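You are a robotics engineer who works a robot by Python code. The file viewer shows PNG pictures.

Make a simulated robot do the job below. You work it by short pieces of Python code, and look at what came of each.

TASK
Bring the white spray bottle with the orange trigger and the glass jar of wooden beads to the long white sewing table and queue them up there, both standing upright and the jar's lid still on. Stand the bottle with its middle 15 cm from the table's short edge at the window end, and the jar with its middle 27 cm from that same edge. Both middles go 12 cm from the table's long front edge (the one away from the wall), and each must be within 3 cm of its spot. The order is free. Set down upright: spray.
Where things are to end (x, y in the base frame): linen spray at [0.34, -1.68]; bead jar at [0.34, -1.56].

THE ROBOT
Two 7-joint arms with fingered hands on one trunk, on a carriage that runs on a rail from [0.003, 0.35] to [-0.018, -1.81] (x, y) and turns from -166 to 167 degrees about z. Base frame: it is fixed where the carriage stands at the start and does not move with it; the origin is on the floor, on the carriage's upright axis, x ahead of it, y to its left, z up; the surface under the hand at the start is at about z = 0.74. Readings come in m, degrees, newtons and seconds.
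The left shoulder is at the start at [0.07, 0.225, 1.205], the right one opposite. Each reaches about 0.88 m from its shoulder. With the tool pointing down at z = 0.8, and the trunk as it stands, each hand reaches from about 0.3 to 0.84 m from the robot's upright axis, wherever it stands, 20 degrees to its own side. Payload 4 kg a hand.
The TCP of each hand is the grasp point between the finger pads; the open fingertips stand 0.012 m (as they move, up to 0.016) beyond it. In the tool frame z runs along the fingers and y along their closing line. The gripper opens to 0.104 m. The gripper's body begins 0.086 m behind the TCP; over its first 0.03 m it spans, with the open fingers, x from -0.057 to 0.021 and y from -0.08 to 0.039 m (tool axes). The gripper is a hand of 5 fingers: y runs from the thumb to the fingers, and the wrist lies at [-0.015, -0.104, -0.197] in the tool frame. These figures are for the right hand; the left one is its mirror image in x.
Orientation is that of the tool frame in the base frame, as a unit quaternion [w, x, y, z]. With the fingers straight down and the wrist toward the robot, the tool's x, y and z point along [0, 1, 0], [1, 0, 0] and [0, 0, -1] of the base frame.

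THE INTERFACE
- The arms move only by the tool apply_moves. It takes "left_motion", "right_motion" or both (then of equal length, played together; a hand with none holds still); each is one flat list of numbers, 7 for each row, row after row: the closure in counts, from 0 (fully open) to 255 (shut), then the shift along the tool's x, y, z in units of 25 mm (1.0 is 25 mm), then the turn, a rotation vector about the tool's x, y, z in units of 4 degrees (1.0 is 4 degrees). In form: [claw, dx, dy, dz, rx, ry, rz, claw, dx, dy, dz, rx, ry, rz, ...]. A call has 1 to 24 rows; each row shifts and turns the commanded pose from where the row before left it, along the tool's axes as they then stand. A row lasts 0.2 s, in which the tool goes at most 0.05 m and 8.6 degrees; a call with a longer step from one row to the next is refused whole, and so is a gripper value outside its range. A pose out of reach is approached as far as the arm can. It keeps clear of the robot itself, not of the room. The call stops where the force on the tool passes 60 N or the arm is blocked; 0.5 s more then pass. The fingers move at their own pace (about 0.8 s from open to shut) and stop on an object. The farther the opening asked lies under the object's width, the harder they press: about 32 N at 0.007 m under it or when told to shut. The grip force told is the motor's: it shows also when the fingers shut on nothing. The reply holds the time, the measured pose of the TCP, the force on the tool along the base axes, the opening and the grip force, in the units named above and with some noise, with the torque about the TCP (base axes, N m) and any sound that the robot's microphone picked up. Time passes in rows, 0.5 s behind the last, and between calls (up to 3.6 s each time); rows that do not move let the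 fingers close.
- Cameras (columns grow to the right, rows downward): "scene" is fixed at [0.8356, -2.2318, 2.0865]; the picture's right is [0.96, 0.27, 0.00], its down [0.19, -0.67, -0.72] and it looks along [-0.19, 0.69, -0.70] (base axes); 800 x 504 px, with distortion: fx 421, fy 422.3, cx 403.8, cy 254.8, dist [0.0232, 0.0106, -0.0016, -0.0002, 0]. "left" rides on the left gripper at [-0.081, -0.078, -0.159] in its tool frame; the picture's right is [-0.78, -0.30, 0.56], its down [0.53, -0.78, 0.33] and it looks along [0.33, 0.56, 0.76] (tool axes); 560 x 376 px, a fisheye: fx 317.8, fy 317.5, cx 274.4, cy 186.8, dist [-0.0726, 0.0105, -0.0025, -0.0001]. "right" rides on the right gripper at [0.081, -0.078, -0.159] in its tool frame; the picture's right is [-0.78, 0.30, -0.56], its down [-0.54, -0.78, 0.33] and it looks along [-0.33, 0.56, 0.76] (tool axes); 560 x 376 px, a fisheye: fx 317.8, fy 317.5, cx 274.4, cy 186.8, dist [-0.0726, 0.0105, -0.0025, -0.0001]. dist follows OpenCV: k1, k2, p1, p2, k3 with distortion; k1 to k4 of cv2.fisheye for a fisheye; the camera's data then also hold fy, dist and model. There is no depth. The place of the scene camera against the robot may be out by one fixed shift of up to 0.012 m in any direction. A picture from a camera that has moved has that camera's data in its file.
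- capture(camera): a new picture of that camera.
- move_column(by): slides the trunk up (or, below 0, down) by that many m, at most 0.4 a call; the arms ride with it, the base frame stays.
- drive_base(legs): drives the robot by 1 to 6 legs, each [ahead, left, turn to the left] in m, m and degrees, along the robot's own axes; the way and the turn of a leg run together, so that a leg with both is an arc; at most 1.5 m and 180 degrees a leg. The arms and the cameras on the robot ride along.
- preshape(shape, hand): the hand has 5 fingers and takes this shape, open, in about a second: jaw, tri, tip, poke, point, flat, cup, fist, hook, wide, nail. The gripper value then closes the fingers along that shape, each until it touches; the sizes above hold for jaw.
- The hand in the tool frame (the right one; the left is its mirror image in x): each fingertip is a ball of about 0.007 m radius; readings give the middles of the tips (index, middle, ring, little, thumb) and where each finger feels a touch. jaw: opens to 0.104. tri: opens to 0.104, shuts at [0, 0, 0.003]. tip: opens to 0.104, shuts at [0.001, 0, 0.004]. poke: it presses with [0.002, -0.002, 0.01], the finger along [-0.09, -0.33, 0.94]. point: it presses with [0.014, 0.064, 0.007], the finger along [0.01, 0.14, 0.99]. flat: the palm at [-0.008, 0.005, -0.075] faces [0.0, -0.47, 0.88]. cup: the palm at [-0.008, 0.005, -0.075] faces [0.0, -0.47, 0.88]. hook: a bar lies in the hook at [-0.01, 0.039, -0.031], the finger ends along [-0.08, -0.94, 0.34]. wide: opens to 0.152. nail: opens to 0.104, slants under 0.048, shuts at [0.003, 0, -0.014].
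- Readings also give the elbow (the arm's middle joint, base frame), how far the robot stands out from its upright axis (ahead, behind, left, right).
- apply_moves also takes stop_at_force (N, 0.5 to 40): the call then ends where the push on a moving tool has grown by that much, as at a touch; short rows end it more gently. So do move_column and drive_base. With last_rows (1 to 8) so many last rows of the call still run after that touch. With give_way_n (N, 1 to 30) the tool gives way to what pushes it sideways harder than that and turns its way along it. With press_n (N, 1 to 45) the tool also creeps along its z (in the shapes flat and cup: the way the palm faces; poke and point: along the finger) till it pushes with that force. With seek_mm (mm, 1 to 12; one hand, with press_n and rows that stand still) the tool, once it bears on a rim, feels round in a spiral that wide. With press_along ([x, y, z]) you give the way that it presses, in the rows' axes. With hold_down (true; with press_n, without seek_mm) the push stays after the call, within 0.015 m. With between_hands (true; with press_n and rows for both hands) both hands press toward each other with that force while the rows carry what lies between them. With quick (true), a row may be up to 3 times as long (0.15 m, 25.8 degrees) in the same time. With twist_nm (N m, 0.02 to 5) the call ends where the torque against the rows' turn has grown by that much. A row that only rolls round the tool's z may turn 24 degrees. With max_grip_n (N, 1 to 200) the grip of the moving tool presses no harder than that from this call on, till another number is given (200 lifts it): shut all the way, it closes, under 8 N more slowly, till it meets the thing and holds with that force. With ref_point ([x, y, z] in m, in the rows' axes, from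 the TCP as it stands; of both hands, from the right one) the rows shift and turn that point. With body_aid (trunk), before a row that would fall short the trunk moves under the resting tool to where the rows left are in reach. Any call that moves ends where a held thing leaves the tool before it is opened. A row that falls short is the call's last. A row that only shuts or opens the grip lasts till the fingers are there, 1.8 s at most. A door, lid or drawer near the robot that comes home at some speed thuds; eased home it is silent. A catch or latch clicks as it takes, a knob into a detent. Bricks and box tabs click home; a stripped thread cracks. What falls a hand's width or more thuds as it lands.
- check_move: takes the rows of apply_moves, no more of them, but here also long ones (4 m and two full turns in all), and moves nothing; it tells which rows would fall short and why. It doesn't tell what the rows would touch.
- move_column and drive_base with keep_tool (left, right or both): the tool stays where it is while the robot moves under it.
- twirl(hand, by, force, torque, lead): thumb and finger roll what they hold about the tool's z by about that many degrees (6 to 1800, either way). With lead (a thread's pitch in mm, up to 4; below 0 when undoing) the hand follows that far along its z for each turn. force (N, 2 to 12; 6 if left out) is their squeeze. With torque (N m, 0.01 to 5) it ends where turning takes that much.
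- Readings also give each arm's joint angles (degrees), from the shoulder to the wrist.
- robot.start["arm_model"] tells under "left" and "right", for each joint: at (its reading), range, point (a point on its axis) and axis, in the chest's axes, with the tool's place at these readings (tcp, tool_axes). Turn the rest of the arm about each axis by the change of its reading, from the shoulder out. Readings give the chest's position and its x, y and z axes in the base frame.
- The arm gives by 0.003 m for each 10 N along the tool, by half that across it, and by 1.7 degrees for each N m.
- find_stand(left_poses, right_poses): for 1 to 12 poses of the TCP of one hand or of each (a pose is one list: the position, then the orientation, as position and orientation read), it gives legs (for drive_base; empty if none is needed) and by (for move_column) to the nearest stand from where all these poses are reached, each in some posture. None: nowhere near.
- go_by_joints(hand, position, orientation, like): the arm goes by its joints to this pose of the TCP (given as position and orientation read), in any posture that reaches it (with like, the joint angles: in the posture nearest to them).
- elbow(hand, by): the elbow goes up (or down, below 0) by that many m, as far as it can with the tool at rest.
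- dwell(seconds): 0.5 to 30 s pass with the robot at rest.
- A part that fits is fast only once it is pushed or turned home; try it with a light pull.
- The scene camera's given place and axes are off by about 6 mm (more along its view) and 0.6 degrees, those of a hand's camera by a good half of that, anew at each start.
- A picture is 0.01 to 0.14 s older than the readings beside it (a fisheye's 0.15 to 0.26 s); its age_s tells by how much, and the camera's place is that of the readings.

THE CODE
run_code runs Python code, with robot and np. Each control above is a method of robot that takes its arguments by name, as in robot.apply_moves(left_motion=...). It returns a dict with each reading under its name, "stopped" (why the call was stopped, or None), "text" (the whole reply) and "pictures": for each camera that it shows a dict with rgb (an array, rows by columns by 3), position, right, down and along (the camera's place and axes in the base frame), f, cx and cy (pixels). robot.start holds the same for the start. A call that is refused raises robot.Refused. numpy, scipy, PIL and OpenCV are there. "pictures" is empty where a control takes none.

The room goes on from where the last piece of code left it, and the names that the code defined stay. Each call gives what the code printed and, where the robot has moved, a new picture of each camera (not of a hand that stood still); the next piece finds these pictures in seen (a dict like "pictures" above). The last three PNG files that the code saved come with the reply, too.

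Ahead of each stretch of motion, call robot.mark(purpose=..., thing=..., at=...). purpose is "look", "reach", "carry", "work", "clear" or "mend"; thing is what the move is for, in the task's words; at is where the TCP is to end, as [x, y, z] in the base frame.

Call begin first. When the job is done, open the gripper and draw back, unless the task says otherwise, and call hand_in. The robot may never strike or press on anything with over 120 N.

Request:
begin()

```text
The code runs in /workdir/runs/start0.
t: 0.0
left_position: [0.5333, 0.3243, 1.1786]
left_orientation: [-0.001, 0.707, 0.707, 0.0]
left_ft_force: [-0.8, -0.4, 0.9]
left_ft_torque: [-0.02, 0.0, -0.01]
left_gripper_width: 0.1038
left_grip_force: 0.0
left_shape: jaw
left_fingertips: [[-0.0059, 0.0584, 0.0034], [0.0118, 0.0589, 0.0039], [0.0277, 0.0604, -0.0005], [0.0426, 0.0566, -0.0187], [0.0004, -0.059, 0.0012]]
left_joint angles: [64.6, 48.4, -20.0, 109.4, 58.1, -113.1, 30.2]
left_elbow: [0.2849, 0.4754, 1.1234]
right_position: [0.51, -0.1071, 1.2048]
right_orientation: [0.0, 0.707, 0.707, -0.001]
right_ft_force: [-0.4, -0.1, 0.1]
right_ft_torque: [0.0, -0.04, 0.02]
right_gripper_width: 0.1037
right_grip_force: 0.0
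right_shape: jaw
right_fingertips: [[0.0056, 0.0582, 0.0028], [-0.0106, 0.0591, 0.0034], [-0.0279, 0.0586, -0.0005], [-0.0429, 0.0567, -0.0189], [-0.0002, -0.0599, 0.0014]]
right_joint angles: [98.3, 34.5, -63.1, 112.1, -108.7, 106.9, -110.9]
right_elbow: [0.3565, -0.4033, 1.2558]
trunk travel left (down, up): [-0.7, 0.24]
robot x, y, heading: [0.0003, 0.0011, -0.1]
stands out: [0.61, 0.228, 0.571, 2.031]
chest position: [-0.0008, 0.0002, 1.2056]
chest axes: [[1.0, 0.0, 0.0], [0.0, 1.0, 0.0], [0.0, 0.0, 1.0]]
at 0 s; pictures: scene, right, left
```

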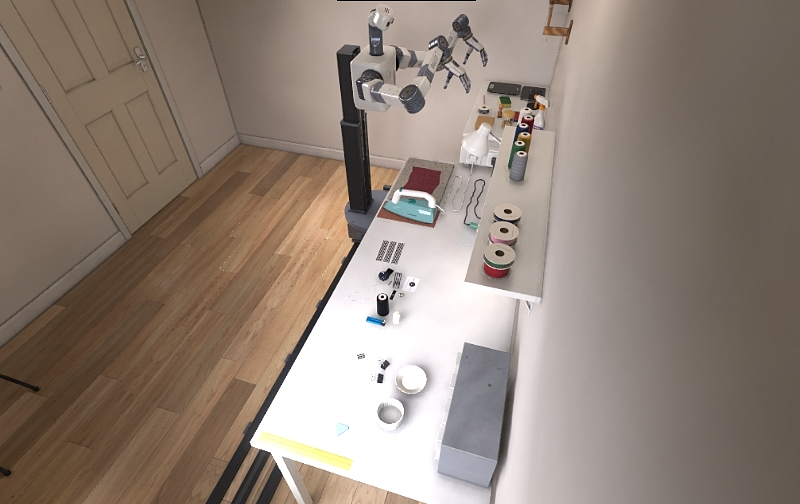

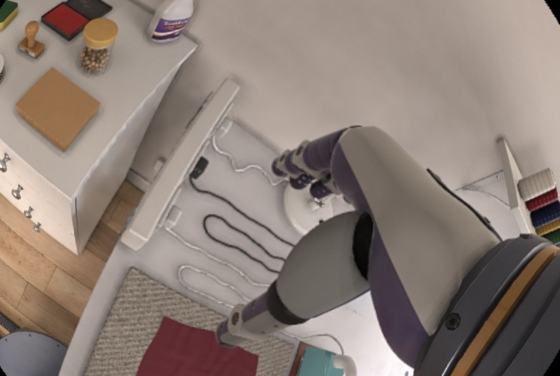

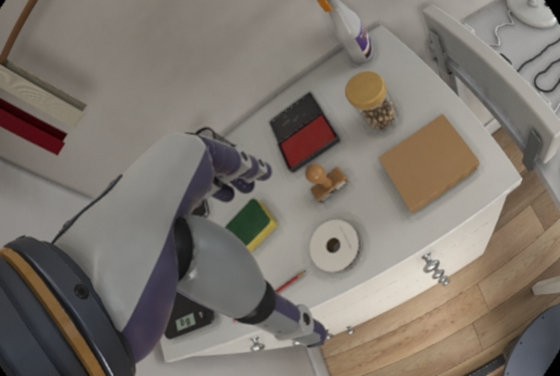

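```python
import numpy as np, cv2, json
from PIL import Image
S=robot.start
print(S.keys())
for k,v in S['pictures'].items():
    print(k,{a:(b if a!='rgb' else b.shape) for a,b in v.items()})
print(S['arm_model'])
def save(rgb,name,box=None,z=2):
    im=Image.fromarray(rgb)
    if box: im=im.crop(box)
    im=im.resize((int(im.width*z),int(im.height*z)),Image.LANCZOS); im.save(name)
P0=S['pictures']
save(P0['scene']['rgb'],'a.png',(330,0,630,250),4)
save(P0['left']['rgb'],'b.png',None,2.5)
save(P0['right']['rgb'],'c.png',None,2.5)
```

```text
dict_keys(['stopped', 'text', 't', 'left_position', 'left_orientation', 'left_ft_force', 'left_ft_torque', 'left_gripper_width', 'left_grip_force', 'left_shape', 'left_fingertips', 'left_joint angles', 'left_elbow', 'right_position', 'right_orientation', 'right_ft_force', 'right_ft_torque', 'right_gripper_width', 'right_grip_force', 'right_shape', 'right_fingertips', 'right_joint angles', 'right_elbow', 'trunk travel left (down, up)', 'robot x, y, heading', 'stands out', 'chest position', 'chest axes', 'pictures', 'arm_model'])
scene {'position': array([ 0.8356, -2.2318,  2.0865]), 'right': array([0.9633, 0.2685, 0.    ]), 'down': array([ 0.1866, -0.6696, -0.7189]), 'along': array([-0.1931,  0.6925, -0.6951]), 'f': 421.0, 'cx': 403.8, 'cy': 254.8, 'fy': 422.3, 'dist': array([ 0.0232,  0.0106, -0.0016, -0.0002,  0.    ]), 'model': 'radial', 'age_s': 0.109, 'rgb': (504, 800, 3)}
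right {'position': array([ 0.4297, -0.0256,  1.3638]), 'right': array([ 0.2969, -0.7764,  0.5559]), 'down': array([-0.7772, -0.5346, -0.3316]), 'along': array([ 0.5547, -0.3336, -0.7622]), 'f': 317.8, 'cx': 274.4, 'cy': 186.8, 'fy': 317.5, 'dist': array([-0.0726,  0.0105, -0.0025, -0.0001]), 'model': 'fisheye', 'age_s': 0.239, 'rgb': (376, 560, 3)}
left {'position': array([0.4569, 0.2429, 1.3388]), 'right': array([-0.2963, -0.7762, -0.5565]), 'down': array([-0.7769,  0.5348, -0.3323]), 'along': array([ 0.5556,  0.3339, -0.7615]), 'f': 317.8, 'cx': 274.4, 'cy': 186.8, 'fy': 317.5, 'dist': array([-0.0726,  0.0105, -0.0025, -0.0001]), 'model': 'fisheye', 'age_s': 0.239, 'rgb': (376, 560, 3)}
{'left': {'at': [64.56, 48.43, -19.96, 109.41, 58.13, -113.1, 30.19], 'range': [[-66.0, 170.0], [-23.0, 147.0], [-147.0, 147.0], [2.0, 144.0], [-164.0, 164.0], [-115.0, 115.0], [-172.0, 172.0]], 'point': [[0.07, 0.155, 0.0], [0.07, 0.225, 0.0], [0.1311, 0.3013, -0.0291], [0.2864, 0.4748, -0.0821], [0.3428, 0.4401, -0.0015], [0.4296, 0.3395, 0.1708], [0.4627, 0.3395, 0.1269]], 'axis': [[0.0, -1.0, 0.0], [0.4295, 0.0, 0.903], [-0.5992, -0.7482, 0.285], [0.4884, -0.6237, -0.6103], [-0.3992, 0.4623, -0.7918], [-0.4012, -0.8646, -0.3026], [-0.6018, -0.0003, 0.7987]], 'slides': [False, False, False, False, False, False, False], 'tcp': [0.5341, 0.3246, -0.0265], 'tool_axes': [[-0.0005, 1.0, 0.0], [1.0, 0.0005, 0.0], [0.0, 0.0, -1.0]]}, 'right': {'at': [98.34, 34.53, -63.1, 112.09, -108.75, 106.95, -110.86], 'range': [[-66.0, 170.0], [-23.0, 147.0], [-147.0, 147.0], [2.0, 144.0], [-164.0, 164.0], [-115.0, 115.0], [-172.0, 172.0]], 'point': [[0.07, -0.155, 0.0], [0.07, -0.225, 0.0], [0.1531, -0.2828, 0.0122], [0.3558, -0.403, 0.0511], [0.384, -0.3165, 0.102], [0.4049, -0.122, 0.1973], [0.438, -0.1219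, 0.1534]], 'axis': [[0.0, -1.0, 0.0], [0.1451, 0.0, -0.9894], [0.8151, -0.5669, 0.1195], [-0.3831, -0.3728, 0.8451], [0.096, 0.8939, 0.4378], [-0.7468, 0.3555, -0.5621], [0.6015, 0.0005, -0.7988]], 'slides': [False, False, False, False, False, False, False], 'tcp': [0.5093, -0.1069, 0.0], 'tool_axes': [[-0.0008, 1.0, 0.0001], [1.0, 0.0008, -0.0004], [-0.0004, 0.0001, -1.0]]}}
at 0 s; pictures: a.png, b.png, c.png
```

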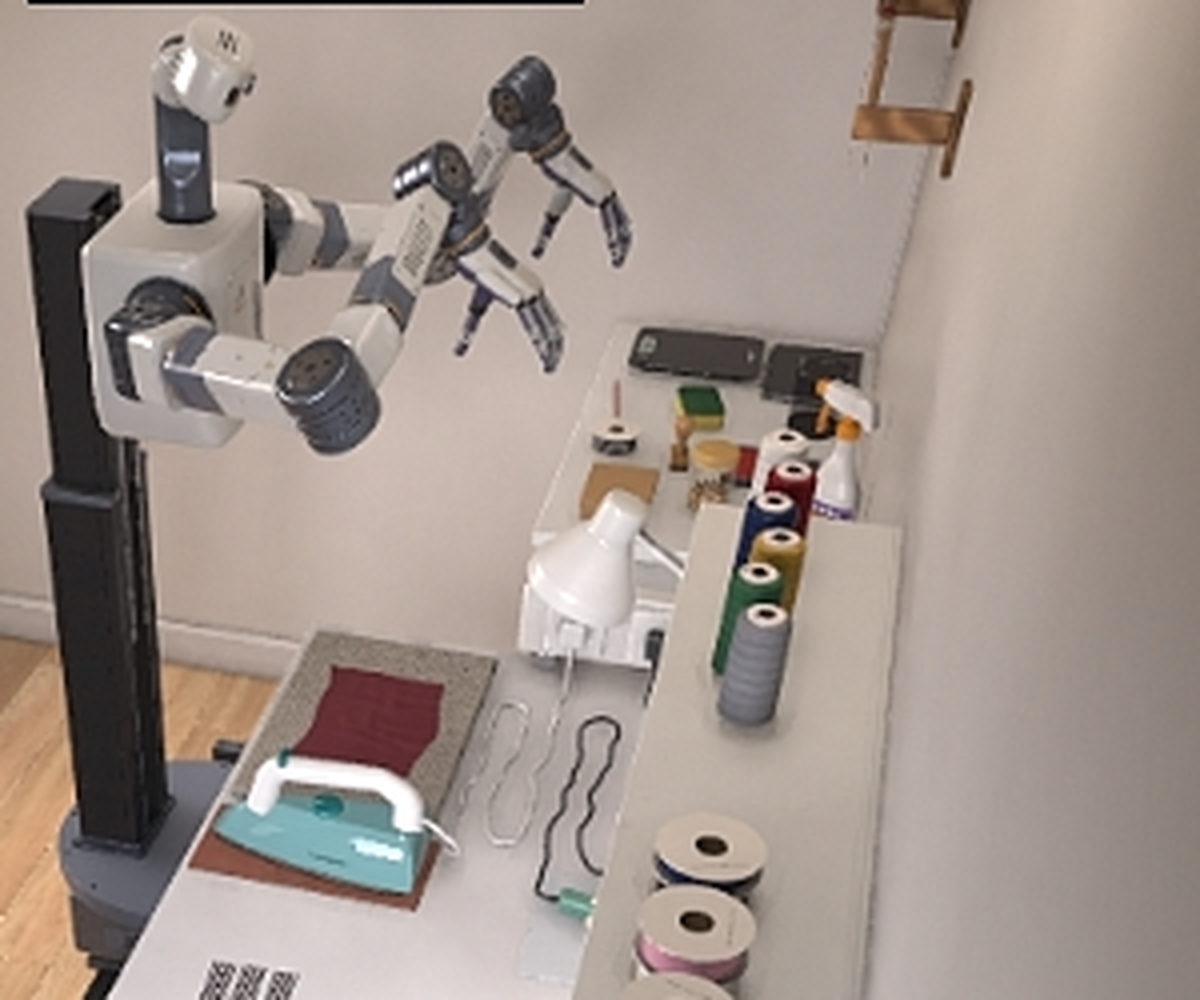

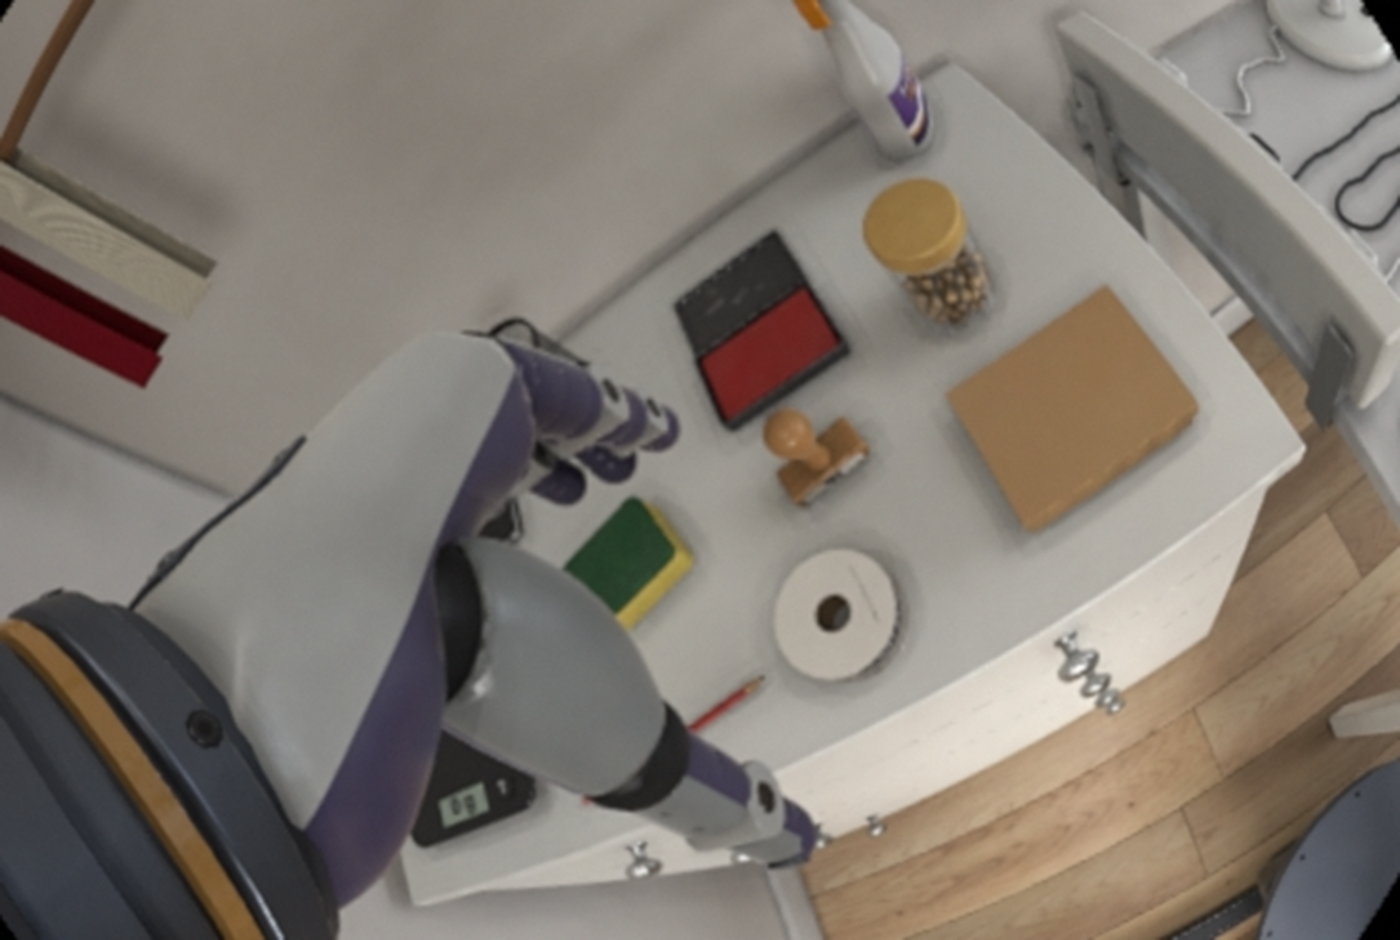

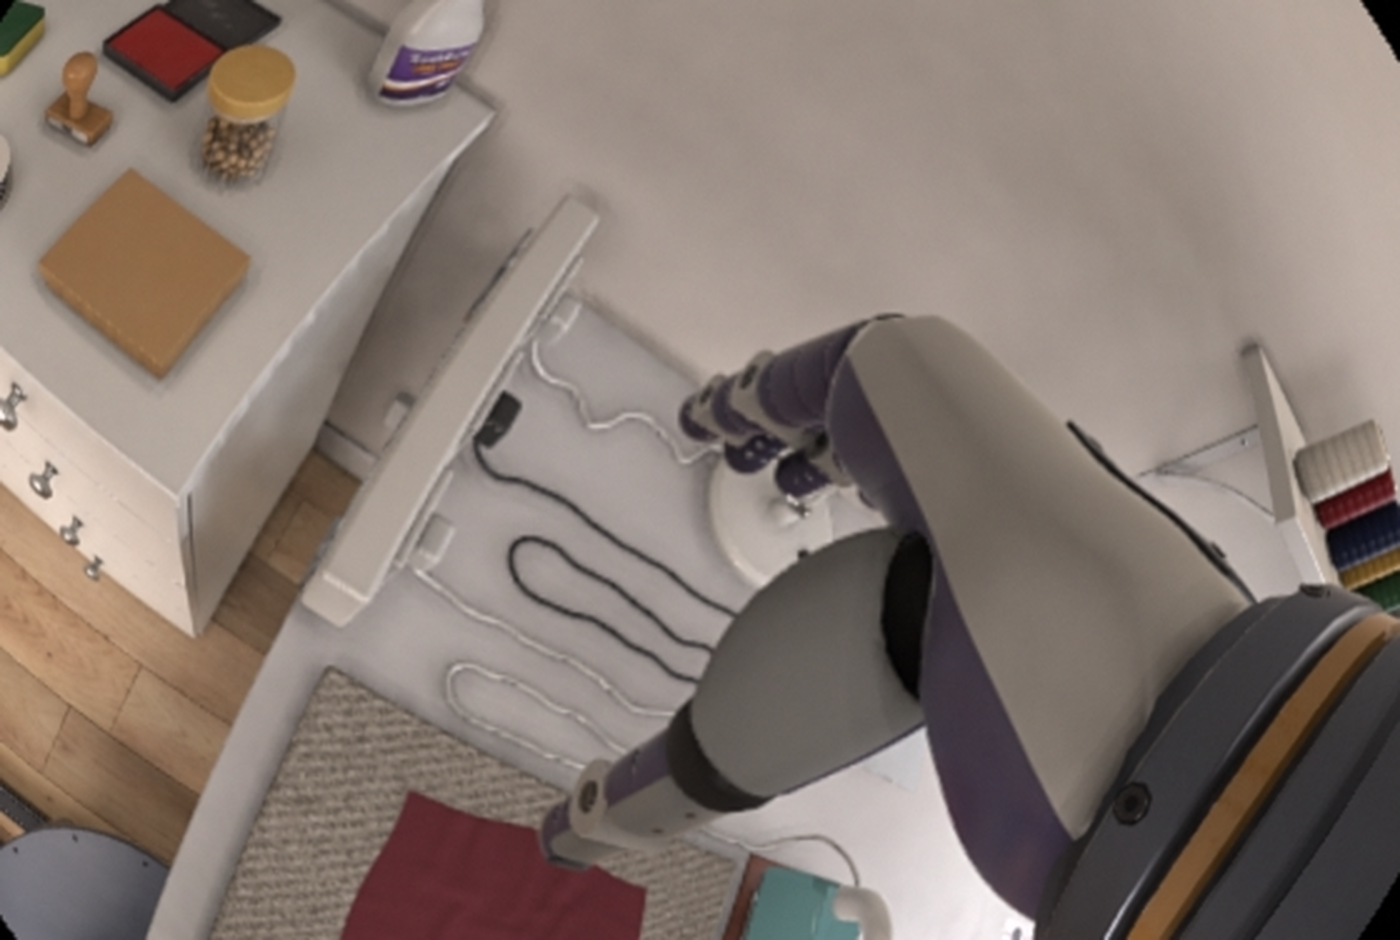

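```python
from scipy.spatial.transform import Rotation as Rot
np.set_printoptions(precision=4,suppress=True,linewidth=150)
def K(c): return np.array([[c['f'],0,c['cx']],[0,c.get('fy',c['f']),c['cy']],[0,0,1.]])
def RC(c): return np.array([c['right'],c['down'],c['along']]).T
def ray(c,u,v):
    p=np.array([[[u,v]]],float)
    if c['model']=='fisheye':
        x=(u-c['cx'])/c['f']; y=(v-c['cy'])/c['fy']; td=np.hypot(x,y); k=c['dist']; t=td
        for i in range(30):
            t=t-(t*(1+k[0]*t**2+k[1]*t**4+k[2]*t**6+k[3]*t**8)-td)/(1+3*k[0]*t**2+5*k[1]*t**4+7*k[2]*t**6+9*k[3]*t**8)
        d=np.array([np.sin(t)*x/max(td,1e-9),np.sin(t)*y/max(td,1e-9),np.cos(t)])
    else:
        q=cv2.undistortPoints(p,K(c),np.array(c['dist']))[0,0]; d=np.array([q[0],q[1],1.])
    d=RC(c)@d
    return np.array(c['position']),d/np.linalg.norm(d)
def proj(c,P):
    P=np.atleast_2d(np.array(P,float)); q=(P-c['position'])@RC(c)
    if c['model']=='fisheye':
        r=np.hypot(q[:,0],q[:,1]); t=np.arctan2(r,q[:,2]); k=c['dist']
        td=t*(1+k[0]*t**2+k[1]*t**4+k[2]*t**6+k[3]*t**8)
        return np.c_[c['f']*td*q[:,0]/r+c['cx'],c['fy']*td*q[:,1]/r+c['cy']]
    return cv2.projectPoints(q,np.zeros(3),np.zeros(3),K(c),np.array(c['dist']))[0][:,0]
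def onz(c,u,v,z):
    o,d=ray(c,u,v); return o+d*(z-o[2])/d[2]
def tri(*obs):
    A=np.zeros((3,3));b=np.zeros(3);rs=[ray(*o) for o in obs]
    for o,d in rs:
        M=np.eye(3)-np.outer(d,d);A+=M;b+=M@o
    P=np.linalg.solve(A,b)
    return P,[round(float(np.linalg.norm(np.cross(P-o,d))),4) for o,d in rs]
L,R,Sc=P0['left'],P0['right'],P0['scene']
def z(u,v,s=2.5,o=(0,0)): return ((u+.5)/s-.5+o[0],(v+.5)/s-.5+o[1])
print('lid',tri((L,*z(912,219)),(R,*z(252,72)),(Sc,*z(715,449,4,(330,0)))))
print('lid LR',tri((L,*z(912,219)),(R,*z(252,72))))
print('dresser front corner',tri((L,*z(1303,447)),(R,*z(181,494)),(Sc,*z(534,537,4,(330,0)))))
print('dresser back corner',tri((L,*z(950,62)),(R,*z(496,111))))
print('stamp top',tri((L,*z(787,431)),(R,*z(80,66))))
print('box corner',tri((L,*z(1108,287)),(R,*z(248,260))),tri((L,*z(948,396)),(R,*z(131,170))),tri((L,*z(1030,528)),(R,*z(40,266))),tri((L,*z(1196,405)),(R,*z(160,372))))
print('mat corner',tri((R,*z(330,668)),(Sc,*z(318,632,4,(330,0)))))
print('cloth corner',tri((R,*z(410,793)),(Sc,*z(333,668,4,(330,0)))))
save(Sc['rgb'],'a.png',(230,230,550,504),4)
save(L['rgb'],'b.png',(290,0,450,150),7)
save(R['rgb'],'c.png',(60,0,220,100),7)
```

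```text
lid (array([0.7891, 0.2095, 0.9648]), [0.0053, 0.0069, 0.0034])
lid LR (array([0.7729, 0.2061, 0.9827]), [0.0002, 0.0002])
dresser front corner (array([0.5544, 0.0697, 0.8645]), [0.0052, 0.0059, 0.0045])
dresser back corner (array([0.9928, 0.0687, 0.8802]), [0.0002, 0.0002])
stamp top (array([0.7147, 0.3409, 0.9578]), [0.0006, 0.0006])
box corner (array([0.6948, 0.1242, 0.9166]), [0.002, 0.002]) (array([0.6965, 0.2498, 0.9173]), [0.0011, 0.0011]) (array([0.5973, 0.2484, 0.918 ]), [0.0007, 0.0007]) (array([0.5996, 0.1244, 0.9099]), [0.0042, 0.0042])
mat corner (array([ 0.4027, -0.1102,  0.8032]), [0.123, 0.123])
cloth corner (array([ 0.3968, -0.1879,  0.7684]), [0.0742, 0.0742])
at 0 s; pictures: a.png, b.png, c.png
```

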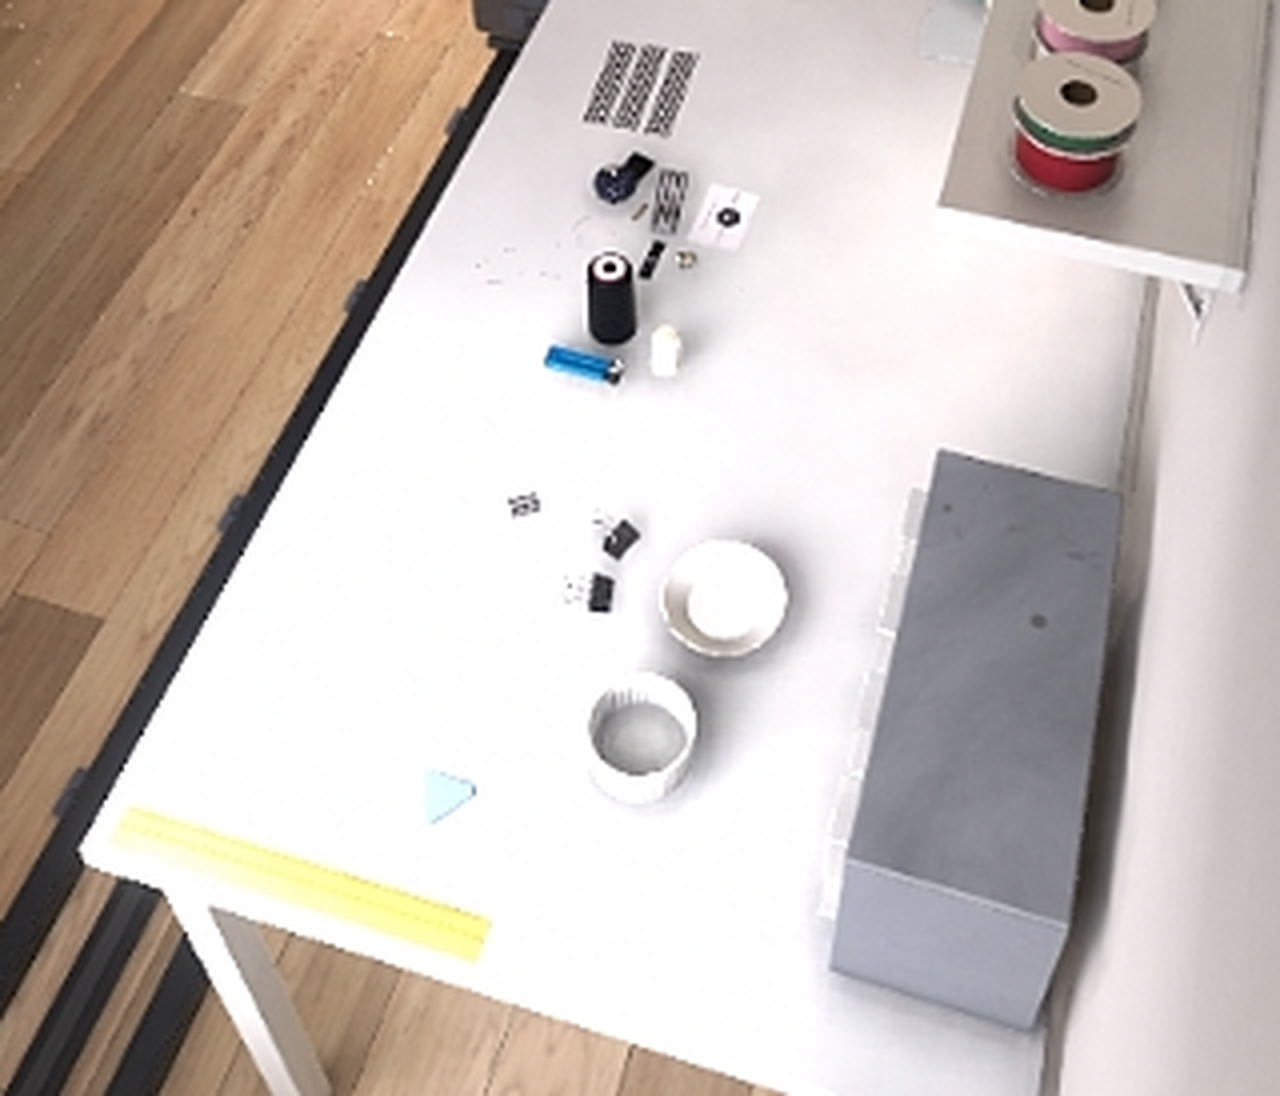

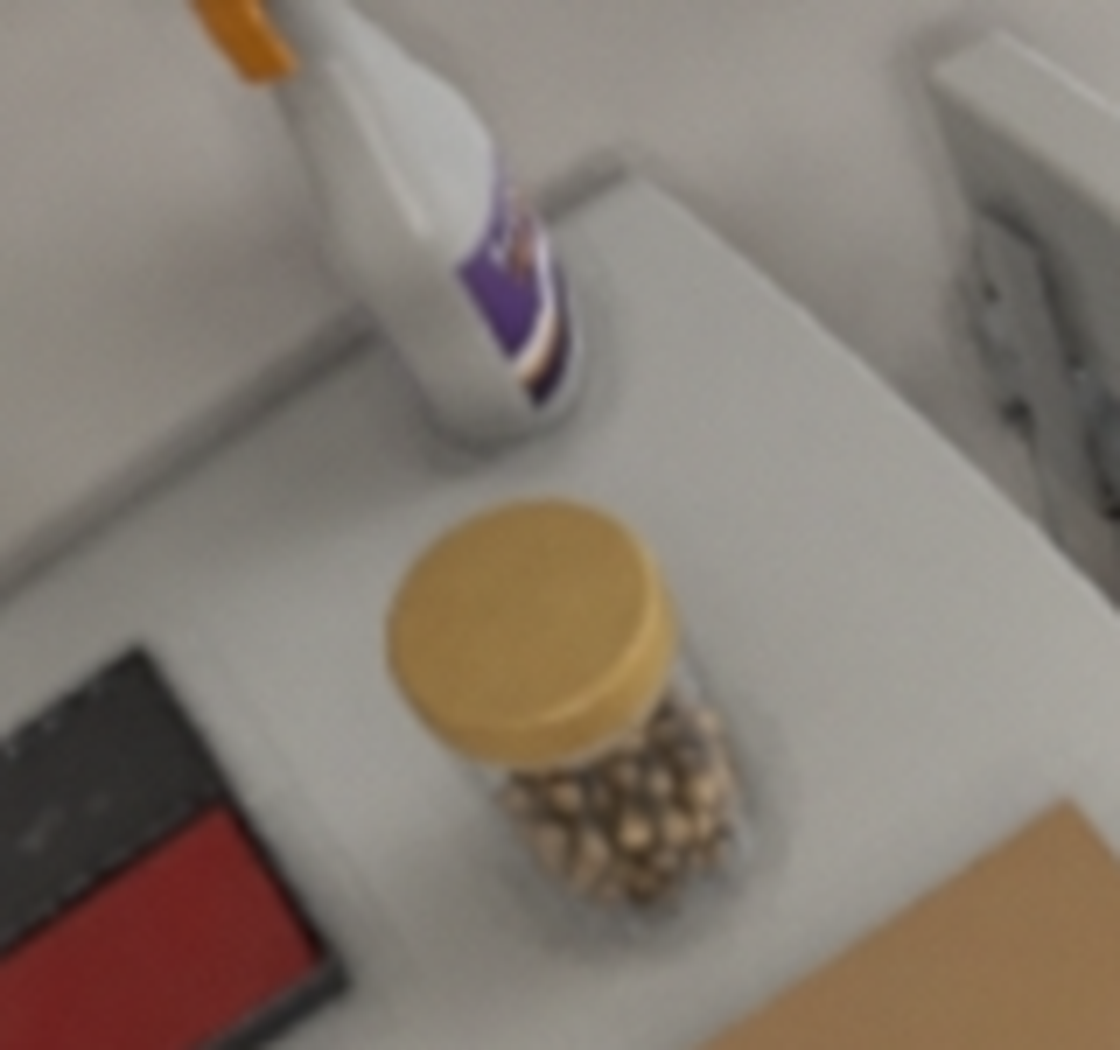

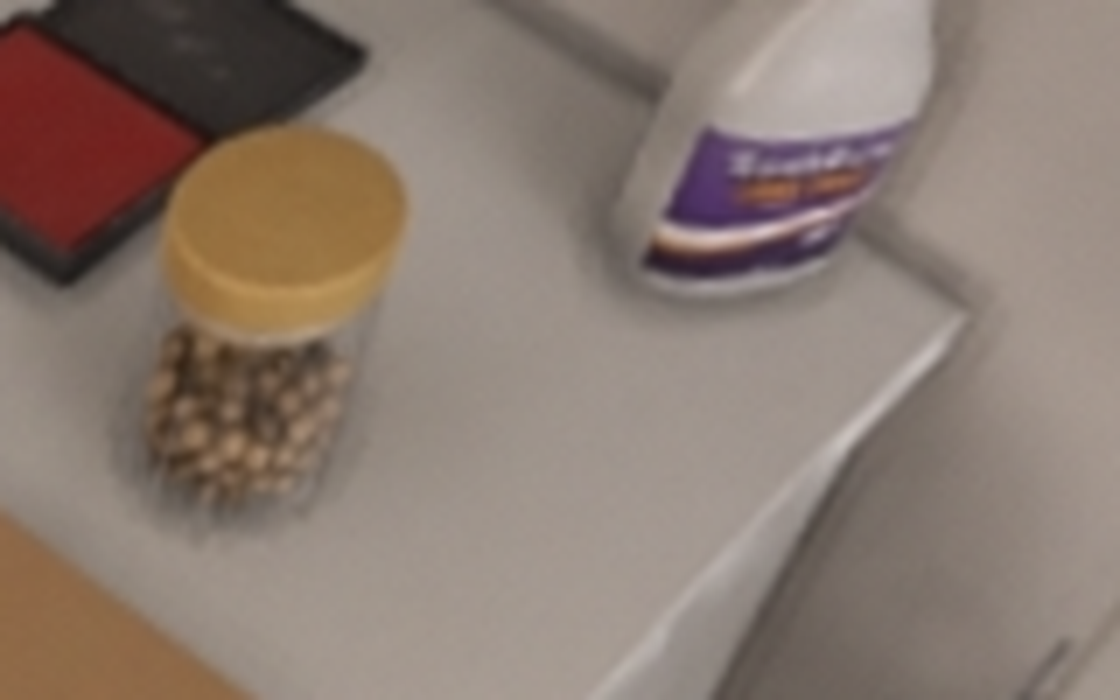

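```python
r=robot.capture(camera='scene'); print(r.keys(), r['text'][:300])
def cap(cam,n=1):
    ims=[];c=None
    for i in range(n):
        c=robot.capture(camera=cam)['pictures'][cam]; ims.append(c['rgb'].astype(float))
    c=dict(c); c['rgb']=np.mean(ims,0).round().astype(np.uint8); return c
print('mat corner',tri((R,*z(330,668)),(Sc,*z(498,660,4,(330,0)))))
print('cloth corner',tri((R,*z(410,793)),(Sc,*z(443,685,4,(330,0)))))
print('dresser front LR',tri((L,*z(1303,447)),(R,*z(181,494))))
for n,p in dict(corner=(80,852),edge1=(300,445),edge2=(548,0),short=(800,1080),chalk=(445,795),bowl1=(640,770),bowl2=(725,630),clip=(600,595),clip2=(620,540),hooks=(524,505),ruler=(135,808),ruler2=(492,922)).items():
    print(n,onz(Sc,*z(*p,4,(230,230)),0.74))
print(proj(Sc,[[.34,-1.68,.74],[.34,-1.56,.74]]))
save(Sc['rgb'],'a.png',(480,70,570,150),12)
```

```text
dict_keys(['stopped', 'text', 'taken', 'pictures']) taken
mat corner (array([ 0.5367, -0.0757,  0.7374]), [0.0057, 0.0057])
cloth corner (array([ 0.4751, -0.1741,  0.746 ]), [0.0051, 0.0051])
dresser front LR (array([0.5485, 0.0714, 0.8829]), [0.0009, 0.0009])
corner [ 0.2231 -1.8344  0.74  ]
edge1 [ 0.225  -1.4429  0.74  ]
edge2 [ 0.2385 -0.7688  0.74  ]
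short [ 0.803  -1.8397  0.74  ]
chalk [ 0.4818 -1.7175  0.74  ]
bowl1 [ 0.6271 -1.6561  0.74  ]
bowl2 [ 0.6622 -1.5186  0.74  ]
clip [ 0.5474 -1.5159  0.74  ]
clip2 [ 0.5479 -1.459   0.74  ]
hooks [ 0.4518 -1.4479  0.74  ]
ruler [ 0.2472 -1.7924  0.74  ]
ruler2 [ 0.5526 -1.7984  0.74  ]
[[305.392  406.3651]
 [320.072  375.0666]]
at 0 s; pictures: a.png
```

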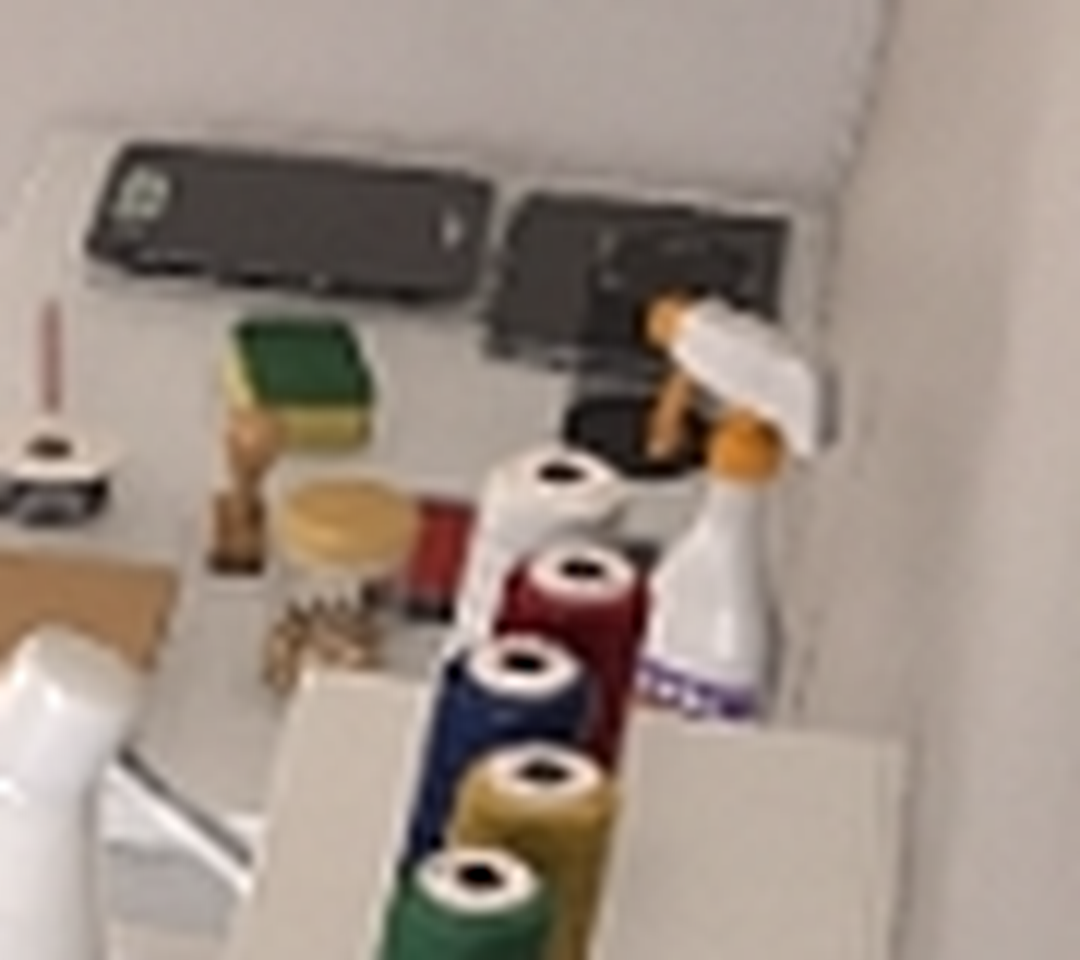

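```python
zl=lambda u,v:(L,*z(u,v,7,(290,0))); zr=lambda u,v:(R,*z(u,v,7,(60,0))); zs=lambda u,v:(Sc,*z(u,v,12,(480,70)))
print('label TL',tri(zl(458,268),zr(710,127)))
print('label BL',tri(zl(535,408),zr(642,268)))
print('shoulder',tri(zl(425,238),zr(735,98)))
print('trigger tip',tri(zl(270,72),zs(660,452)))
print('lid',tri(zl(525,610),zr(288,207)), tri(zl(525,610),zs(350,508)), tri(zr(288,207),zs(350,508)))
print('stamp',tri((L,*z(787,431)),zs(252,435)))
print('label TR',tri(zr(915,120),zs(760,695)))
for p in [(642,285),(730,298),(830,268),(615,230)]: print('R base',onz(*zr(*p),0.88))
for p in [(430,410),(490,445),(550,425),(580,370),(580,320)]: print('L base',onz(*zl(*p),0.88))
for p in [(388,635),(545,498),(660,580),(510,722)]: print('lid L',onz(*zl(*p),0.983))
for p in [(168,230),(300,127),(408,200),(280,287)]: print('lid R',onz(*zr(*p),0.983))
def ony(c,u,v,y):
    o,d=ray(c,u,v); return o+d*(y-o[1])/d[1]
for n,p in dict(noz=(648,322),collar=(745,450),colL=(710,450),colR=(782,455),back=(815,440),top=(725,305),neckL=(712,500),neckR=(760,505),shL=(650,585),shR=(772,620),lab=(700,675),lidL=(282,515),lidR=(420,520)).items():
    print(n,ony(*zs(*p),0.16),ony(*zs(*p),0.2))
```

```text
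label TL (array([0.9086, 0.1536, 0.9576]), [0.0005, 0.0005])
label BL (array([0.909 , 0.1547, 0.8968]), [0.0017, 0.0017])
shoulder (array([0.9208, 0.1548, 0.9621]), [0.0009, 0.0009])
trigger tip (array([0.93  , 0.1634, 1.0282]), [0.0013, 0.0013])
lid (array([0.7736, 0.2054, 0.9819]), [0.0009, 0.0009]) (array([0.7924, 0.2037, 0.9639]), [0.0013, 0.0013]) (array([0.7933, 0.2191, 0.9582]), [0.0004, 0.0004])
stamp (array([0.7351, 0.3485, 0.9299]), [0.0006, 0.0006])
label TR (array([0.9964, 0.1211, 0.9341]), [0.0019, 0.0019])
R base [0.9174 0.1559 0.88  ]
R base [0.9342 0.1311 0.88  ]
R base [0.972 0.115 0.88 ]
R base [0.9315 0.1784 0.88  ]
L base [0.9536 0.1759 0.88  ]
L base [0.9265 0.1696 0.88  ]
L base [0.9193 0.1515 0.88  ]
L base [0.9314 0.1321 0.88  ]
L base [0.9495 0.12   0.88  ]
lid L [0.7905 0.233  0.983 ]
lid L [0.7976 0.185  0.983 ]
lid L [0.7594 0.178  0.983 ]
lid L [0.7508 0.2233 0.983 ]
lid R [0.7451 0.2227 0.983 ]
lid R [0.7961 0.2239 0.983 ]
lid R [0.7947 0.1824 0.983 ]
lid R [0.7493 0.1859 0.983 ]
noz [0.911  0.16   1.0877] [0.9123 0.2    1.071 ]
collar [0.9665 0.16   1.0339] [0.9687 0.2    1.0162]
colL [0.9511 0.16   1.0321] [0.953  0.2    1.0144]
colR [0.9832 0.16   1.0334] [0.9857 0.2    1.0158]
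back [0.996 0.16  1.042] [0.9987 0.2    1.0246]
top [0.9428 0.16   1.099 ] [0.9446 0.2    1.0825]
neckL [0.9572 0.16   1.0087] [0.9592 0.2    0.9907]
neckR [0.979  0.16   1.0089] [0.9814 0.2    0.9909]
shL [0.9384 0.16   0.9646] [0.9401 0.2    0.9458]
shR [0.9969 0.16   0.9545] [0.9996 0.2    0.9356]
lab [0.9706 0.16   0.9233] [0.9729 0.2    0.9039]
lidL [0.7632 0.16   0.9777] [0.7619 0.2    0.9592]
lidR [0.8274 0.16   0.9831] [0.8273 0.2    0.9647]
at 0 s; pictures: none, as the robot has not moved
```

```python
print('floor corner back-left',onz(Sc,241,143,0),'skirting pts',onz(Sc,330,160,0),onz(Sc,395,168,0))
print('dresser far front corner',onz(L,*z(412,903),0.88), onz(Sc,*z(618,322,4,(330,0)),0.865), onz(Sc,*z(875,345,4,(330,0)),0.865))
print('dresser back edge',onz(L,*z(570,335),0.88),onz(L,*z(750,200),0.88), 'wall shadow',onz(L,*z(745,185),0.88))
print('table back',onz(R,*z(580,298),0.74),onz(R,*z(700,372),0.74), onz(Sc,*z(1150,285,4,(230,230)),0.74),onz(Sc,*z(1040,1060,4,(230,230)),0.74))
print('lamp base',onz(R,*z(790,510),0.76),onz(L,*z(1335,15),0.76))
print('panel top corners',tri((L,*z(1060,25)),(R,*z(572,195))),tri((L,*z(1080,12)),(R,*z(600,215))))
print('shelf corner far front',tri((R,*z(1283,520)),(Sc,*z(703,505,4,(330,0)))),'back',tri((R,*z(1250,345)),(Sc,*z(897,527,4,(330,0)))))
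print('white spool top',tri((R,*z(1378,440)),(Sc,*z(788,440,4,(330,0)))))
o,d=ray(Sc,*z(580,580,4,(330,0)))
for y in (-0.2,-0.3,-0.4,-0.5,-0.6,-0.7): print('lamp head?',o+d*(y-o[1])/d[1], proj(R,o+d*(y-o[1])/d[1])*2.5)
print('rack',ray(L,*z(10,155)))
o,d=ray(Sc,*z(855,125,4,(330,0)))
for y in (0.2,0.3,0.4,0.5,0.6,0.7): print('rack?',o+d*(y-o[1])/d[1], proj(L,o+d*(y-o[1])/d[1])*2.5)

def Rside(hand,h,p):
    h=np.radians(h);p=np.radians(p)
    zz=np.array([np.cos(h)*np.cos(p),np.sin(h)*np.cos(p),-np.sin(p)])
    y=np.array([np.sin(h),-np.cos(h),0])*(1 if hand=='right' else -1)
    return np.c_[np.cross(y,zz),y,zz]
def q_of(Rm): q=Rot.from_matrix(Rm).as_quat(); return [float(q[3]),float(q[0]),float(q[1]),float(q[2])]
def R_of(q): return Rot.from_quat([q[1],q[2],q[3],q[0]]).as_matrix()
for hj in (35,50,65):
    r=robot.find_stand(left_poses=[[0.952,0.143,0.948]+q_of(Rside('left',-35,22))],right_poses=[[0.775,0.207,0.94]+q_of(Rside('right',hj,40))])
    print(hj,r)
```

```text
floor corner back-left [-1.6874  0.9221  0.    ] skirting pts [-0.7392  0.8746  0.    ] [-0.1225  0.9086  0.    ]
dresser far front corner [0.5557 0.8668 0.88  ] [0.5696 0.8791 0.865 ] [1.0175 0.8929 0.865 ]
dresser back edge [0.9979 0.508  0.88  ] [0.993  0.2955 0.88  ] wall shadow [1.0142 0.2917 0.88  ]
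table back [ 0.987  -0.1144  0.74  ] [ 1.0022 -0.2722  0.74  ] [ 0.9856 -1.0278  0.74  ] [ 0.9666 -1.7802  0.74  ]
lamp base [ 0.9009 -0.4218  0.76  ] [ 0.8864 -0.408   0.76  ]
panel top corners (array([ 0.9575, -0.0388,  0.8798]), [0.0001, 0.0001]) (array([ 0.9662, -0.0711,  0.8724]), [0.0002, 0.0002])
shelf corner far front (array([ 0.8004, -0.5661,  1.2556]), [0.0047, 0.0047]) back (array([ 0.9947, -0.5643,  1.2588]), [0.0016, 0.0016])
white spool top (array([ 0.8715, -0.619 ,  1.3594]), [0.0012, 0.0012])
lamp head? [ 0.6572 -0.2     0.9537] [[646.2507 550.2003]]
lamp head? [ 0.666  -0.3     1.0095] [[821.956  593.8297]]
lamp head? [ 0.6748 -0.4     1.0652] [[982.9831 630.2812]]
lamp head? [ 0.6836 -0.5     1.121 ] [[1117.0379  657.8587]]
lamp head? [ 0.6923 -0.6     1.1767] [[1222.5816  677.5914]]
lamp head? [ 0.7011 -0.7     1.2325] [[1303.9065  691.4383]]
rack (array([0.4569, 0.2429, 1.3388]), array([0.8003, 0.5842, 0.1349]))
rack? [0.8892 0.2    1.4009] [[ 415.4819 -325.6748]]
rack? [0.8914 0.3    1.3728] [[ 299.6457 -173.0313]]
rack? [0.8936 0.4    1.3446] [[212.6291 -10.7705]]
rack? [0.8958 0.5    1.3164] [[155.7513 139.5753]]
rack? [0.898  0.6    1.2882] [[122.2485 266.9529]]
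rack? [0.9002 0.7    1.26  ] [[104.0055 370.0767]]
35 {'stopped': None, 'text': 'legs: None\nby: None', 'legs': None, 'by': None, 'pictures': {}}
50 {'stopped': None, 'text': 'legs: None\nby: None', 'legs': None, 'by': None, 'pictures': {}}
65 {'stopped': None, 'text': 'legs: None\nby: None', 'legs': None, 'by': None, 'pictures': {}}
at 0 s; pictures: scene
```

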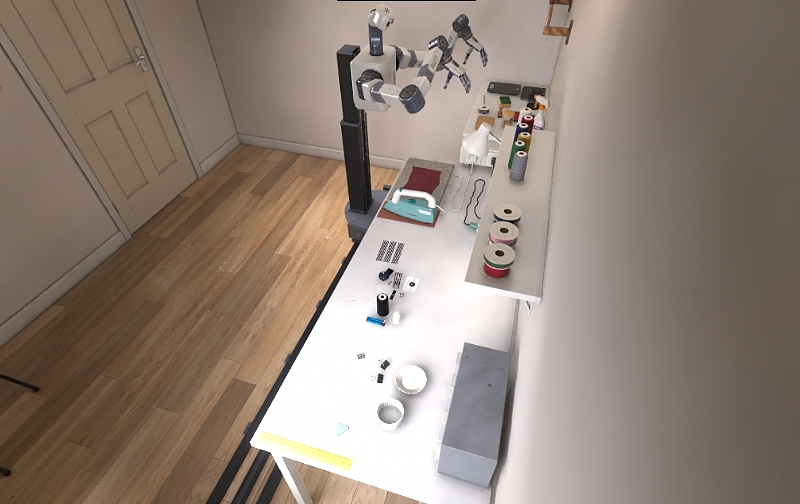

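```python
for h in (-20,-35):
    print('bottle',h,robot.find_stand(left_poses=[[0.952,0.143,0.948]+q_of(Rside('left',h,22))])['text'])
for hj in (35,50,65):
    print('jar',hj,robot.find_stand(right_poses=[[0.775,0.207,0.94]+q_of(Rside('right',hj,40))])['text'])
AM=S['arm_model']
def fk(hand,q):
    m=AM[hand]; T=np.eye(4); pts=[];axs=[]
    for i in range(7):
        a=np.array(m['axis'][i]);a=a/np.linalg.norm(a);p=np.array(m['point'][i])
        pts.append(T[:3,:3]@p+T[:3,3]);axs.append(T[:3,:3]@a)
        Ri=Rot.from_rotvec(a*np.radians(q[i]-m['at'][i])).as_matrix()
        Ti=np.eye(4);Ti[:3,:3]=Ri;Ti[:3,3]=p-Ri@p;T=T@Ti
    return T[:3,:3]@np.array(m['tcp'])+T[:3,3],T[:3,:3]@np.array(m['tool_axes']).T,np.array(pts),np.array(axs)
def Rz(d): return Rot.from_euler('z',d,degrees=True).as_matrix()
def railx(y): return 0.003+(y-0.35)*(0.021/2.16)
def ik(hand,q,p,Rm,stand,it=30):
    y0,th,zc=stand; c=np.array([railx(y0),y0,zc]); Rb=Rz(th)
    p=Rb.T@(np.array(p)-c);Rm=Rb.T@Rm;q=np.array(q,float);rg=np.array(AM[hand]['range'])
    for k in range(it):
        pp,RR,pts,axs=fk(hand,q)
        e=np.r_[p-pp,0.25*Rot.from_matrix(Rm@RR.T).as_rotvec()]
        if np.linalg.norm(e)<1e-4:break
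        J=np.r_[np.cross(axs,pp-pts).T,0.25*axs.T]
        mid=rg.mean(1);half=(rg[:,1]-rg[:,0])/2
        W=np.diag(np.clip(1-((q-mid)/half)**4,0.02,1))
        dq=W@J.T@np.linalg.solve(J@W@J.T+1e-4*np.eye(6),e)
        dq*=min(1,0.2/np.abs(dq).max())
        q=np.clip(q+np.degrees(dq),rg[:,0],rg[:,1])
    return q,np.linalg.norm(e),(pts@Rb.T+c)
from scipy.spatial.transform import Slerp
def interp(p0,R0,p1,R1,n):
    s=Slerp([0,1],Rot.from_matrix([R0,R1]))
    return [(np.array(p0)+(np.array(p1)-p0)*t,s(t).as_matrix()) for t in np.linspace(0,1,n+1)[1:]]
def sim(hand,q,poses,stand,show=False):
    worst=0
    for p,Rm in poses:
        q,e,pts=ik(hand,q,p,Rm,stand);worst=max(worst,e)
        if show: print(p,q.round(0),round(e,4),'el',pts[3])
    return q,worst,pts
def fkw(hand,q,stand):
    y0,th,zc=stand; c=np.array([railx(y0),y0,zc]); Rb=Rz(th); p,Rm,pts,_=fk(hand,q); return Rb@p+c,Rb@Rm
qR0=S['right_joint angles'];qL0=S['left_joint angles']
for st in [(0.2,0,1.2),(0.25,0,1.2),(0.3,-10,1.2),(0.15,10,1.2),(0.2,-20,1.1),(0.25,-22,1.1)]:
    p0,R0=fkw('right',qR0,st)
    q,w,pts=sim('right',qR0,interp(p0,R0,[0.775,0.207,0.94],Rside('right',45,40),15),st);print('R',st,q.round(0),round(w,4),pts[3],pts[5])
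for st in [(0.0,-25,1.2),(0.05,-30,1.2),(0.1,-35,1.2),(0.1,-35,1.1),(0.2,-20,1.1),(0.25,-22,1.1),(0.2,-40,1.15)]:
    p0,R0=fkw('left',qL0,st)
    q,w,pts=sim('left',qL0,interp(p0,R0,[0.952,0.143,0.948],Rside('left',-32,22),15),st);print('L',st,q.round(0),round(w,4),pts[3],pts[5])
```

```text
bottle -20 legs: [[0.0, 0.0, -60.0]]
by: -0.1
bottle -35 legs: [[0.0, 0.0, -60.0]]
by: -0.1
jar 35 legs: [[0.0006, 0.0654, 0.0], [0.0, 0.0, 30.0]]
by: 0.0
jar 50 legs: [[0.0015, 0.1537, 0.0], [0.0, 0.0, 15.0]]
by: 0.0
jar 65 legs: [[0.0, 0.0, 30.0]]
by: -0.1
R (0.2, 0, 1.2) [  72.   13.  -86.   68. -164.   57.  -40.] 0.0 [ 0.391  -0.0827  1.097 ] [0.5875 0.1671 1.0554]
R (0.25, 0, 1.2) [  70.   20.  -82.   73. -164.   55.  -44.] 0.0 [ 0.3785 -0.0736  1.089 ] [0.5875 0.1671 1.0554]
R (0.3, -10, 1.2) [  68.   10.  -77.   63. -162.   48.  -55.] 0.0 [ 0.335  -0.0292  1.0763] [0.5875 0.1671 1.0554]
R (0.15, 10, 1.2) [  73.   21.  -88.   75. -164.   63.  -33.] 0.0 [ 0.4324 -0.1089  1.1054] [0.5875 0.1671 1.0554]
R (0.2, -20, 1.1) [  79.  -19.  -77.   41. -154.   50.  -63.] 0.0 [ 0.326 -0.018  1.045] [0.5875 0.1672 1.0553]
R (0.25, -22, 1.1) [  78.  -15.  -74.   45. -153.   49.  -67.] 0.0001 [ 0.3167 -0.0036  1.0366] [0.5874 0.1672 1.0553]
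L (0.0, -25, 1.2) [ 48.   8.  35.  52. -19. -24.  75.] 0.0001 [0.4187 0.1196 0.9877] [0.7367 0.1543 1.008 ]
L (0.05, -30, 1.2) [ 46.   7.  37.  57. -25. -26.  80.] 0.0001 [0.4185 0.132  0.9769] [0.7367 0.1543 1.008 ]
L (0.1, -35, 1.2) [ 44.   7.  39.  61. -31. -28.  85.] 0.0 [0.4185 0.1456 0.9705] [0.7367 0.1543 1.008 ]
L (0.1, -35, 1.1) [ 47.  12.  28.  70. -25. -44.  87.] 0.0001 [0.4402 0.1647 0.8866] [0.7367 0.1543 1.008 ]
L (0.2, -20, 1.1) [ 65.  -2.   0.  34. -47. -39. 125.] 0.0001 [0.4394 0.2704 0.977 ] [0.7367 0.1544 1.0081]
L (0.25, -22, 1.1) [ 71.  -3.  -4.  23. -53. -39. 136.] 0.0001 [0.4482 0.2941 1.0069] [0.7367 0.1544 1.0081]
L (0.2, -40, 1.15) [ 46.   8.  30.  64. -41. -38. 101.] 0.0001 [0.4301 0.2064 0.9303] [0.7367 0.1543 1.008 ]
at 0 s; pictures: scene
```

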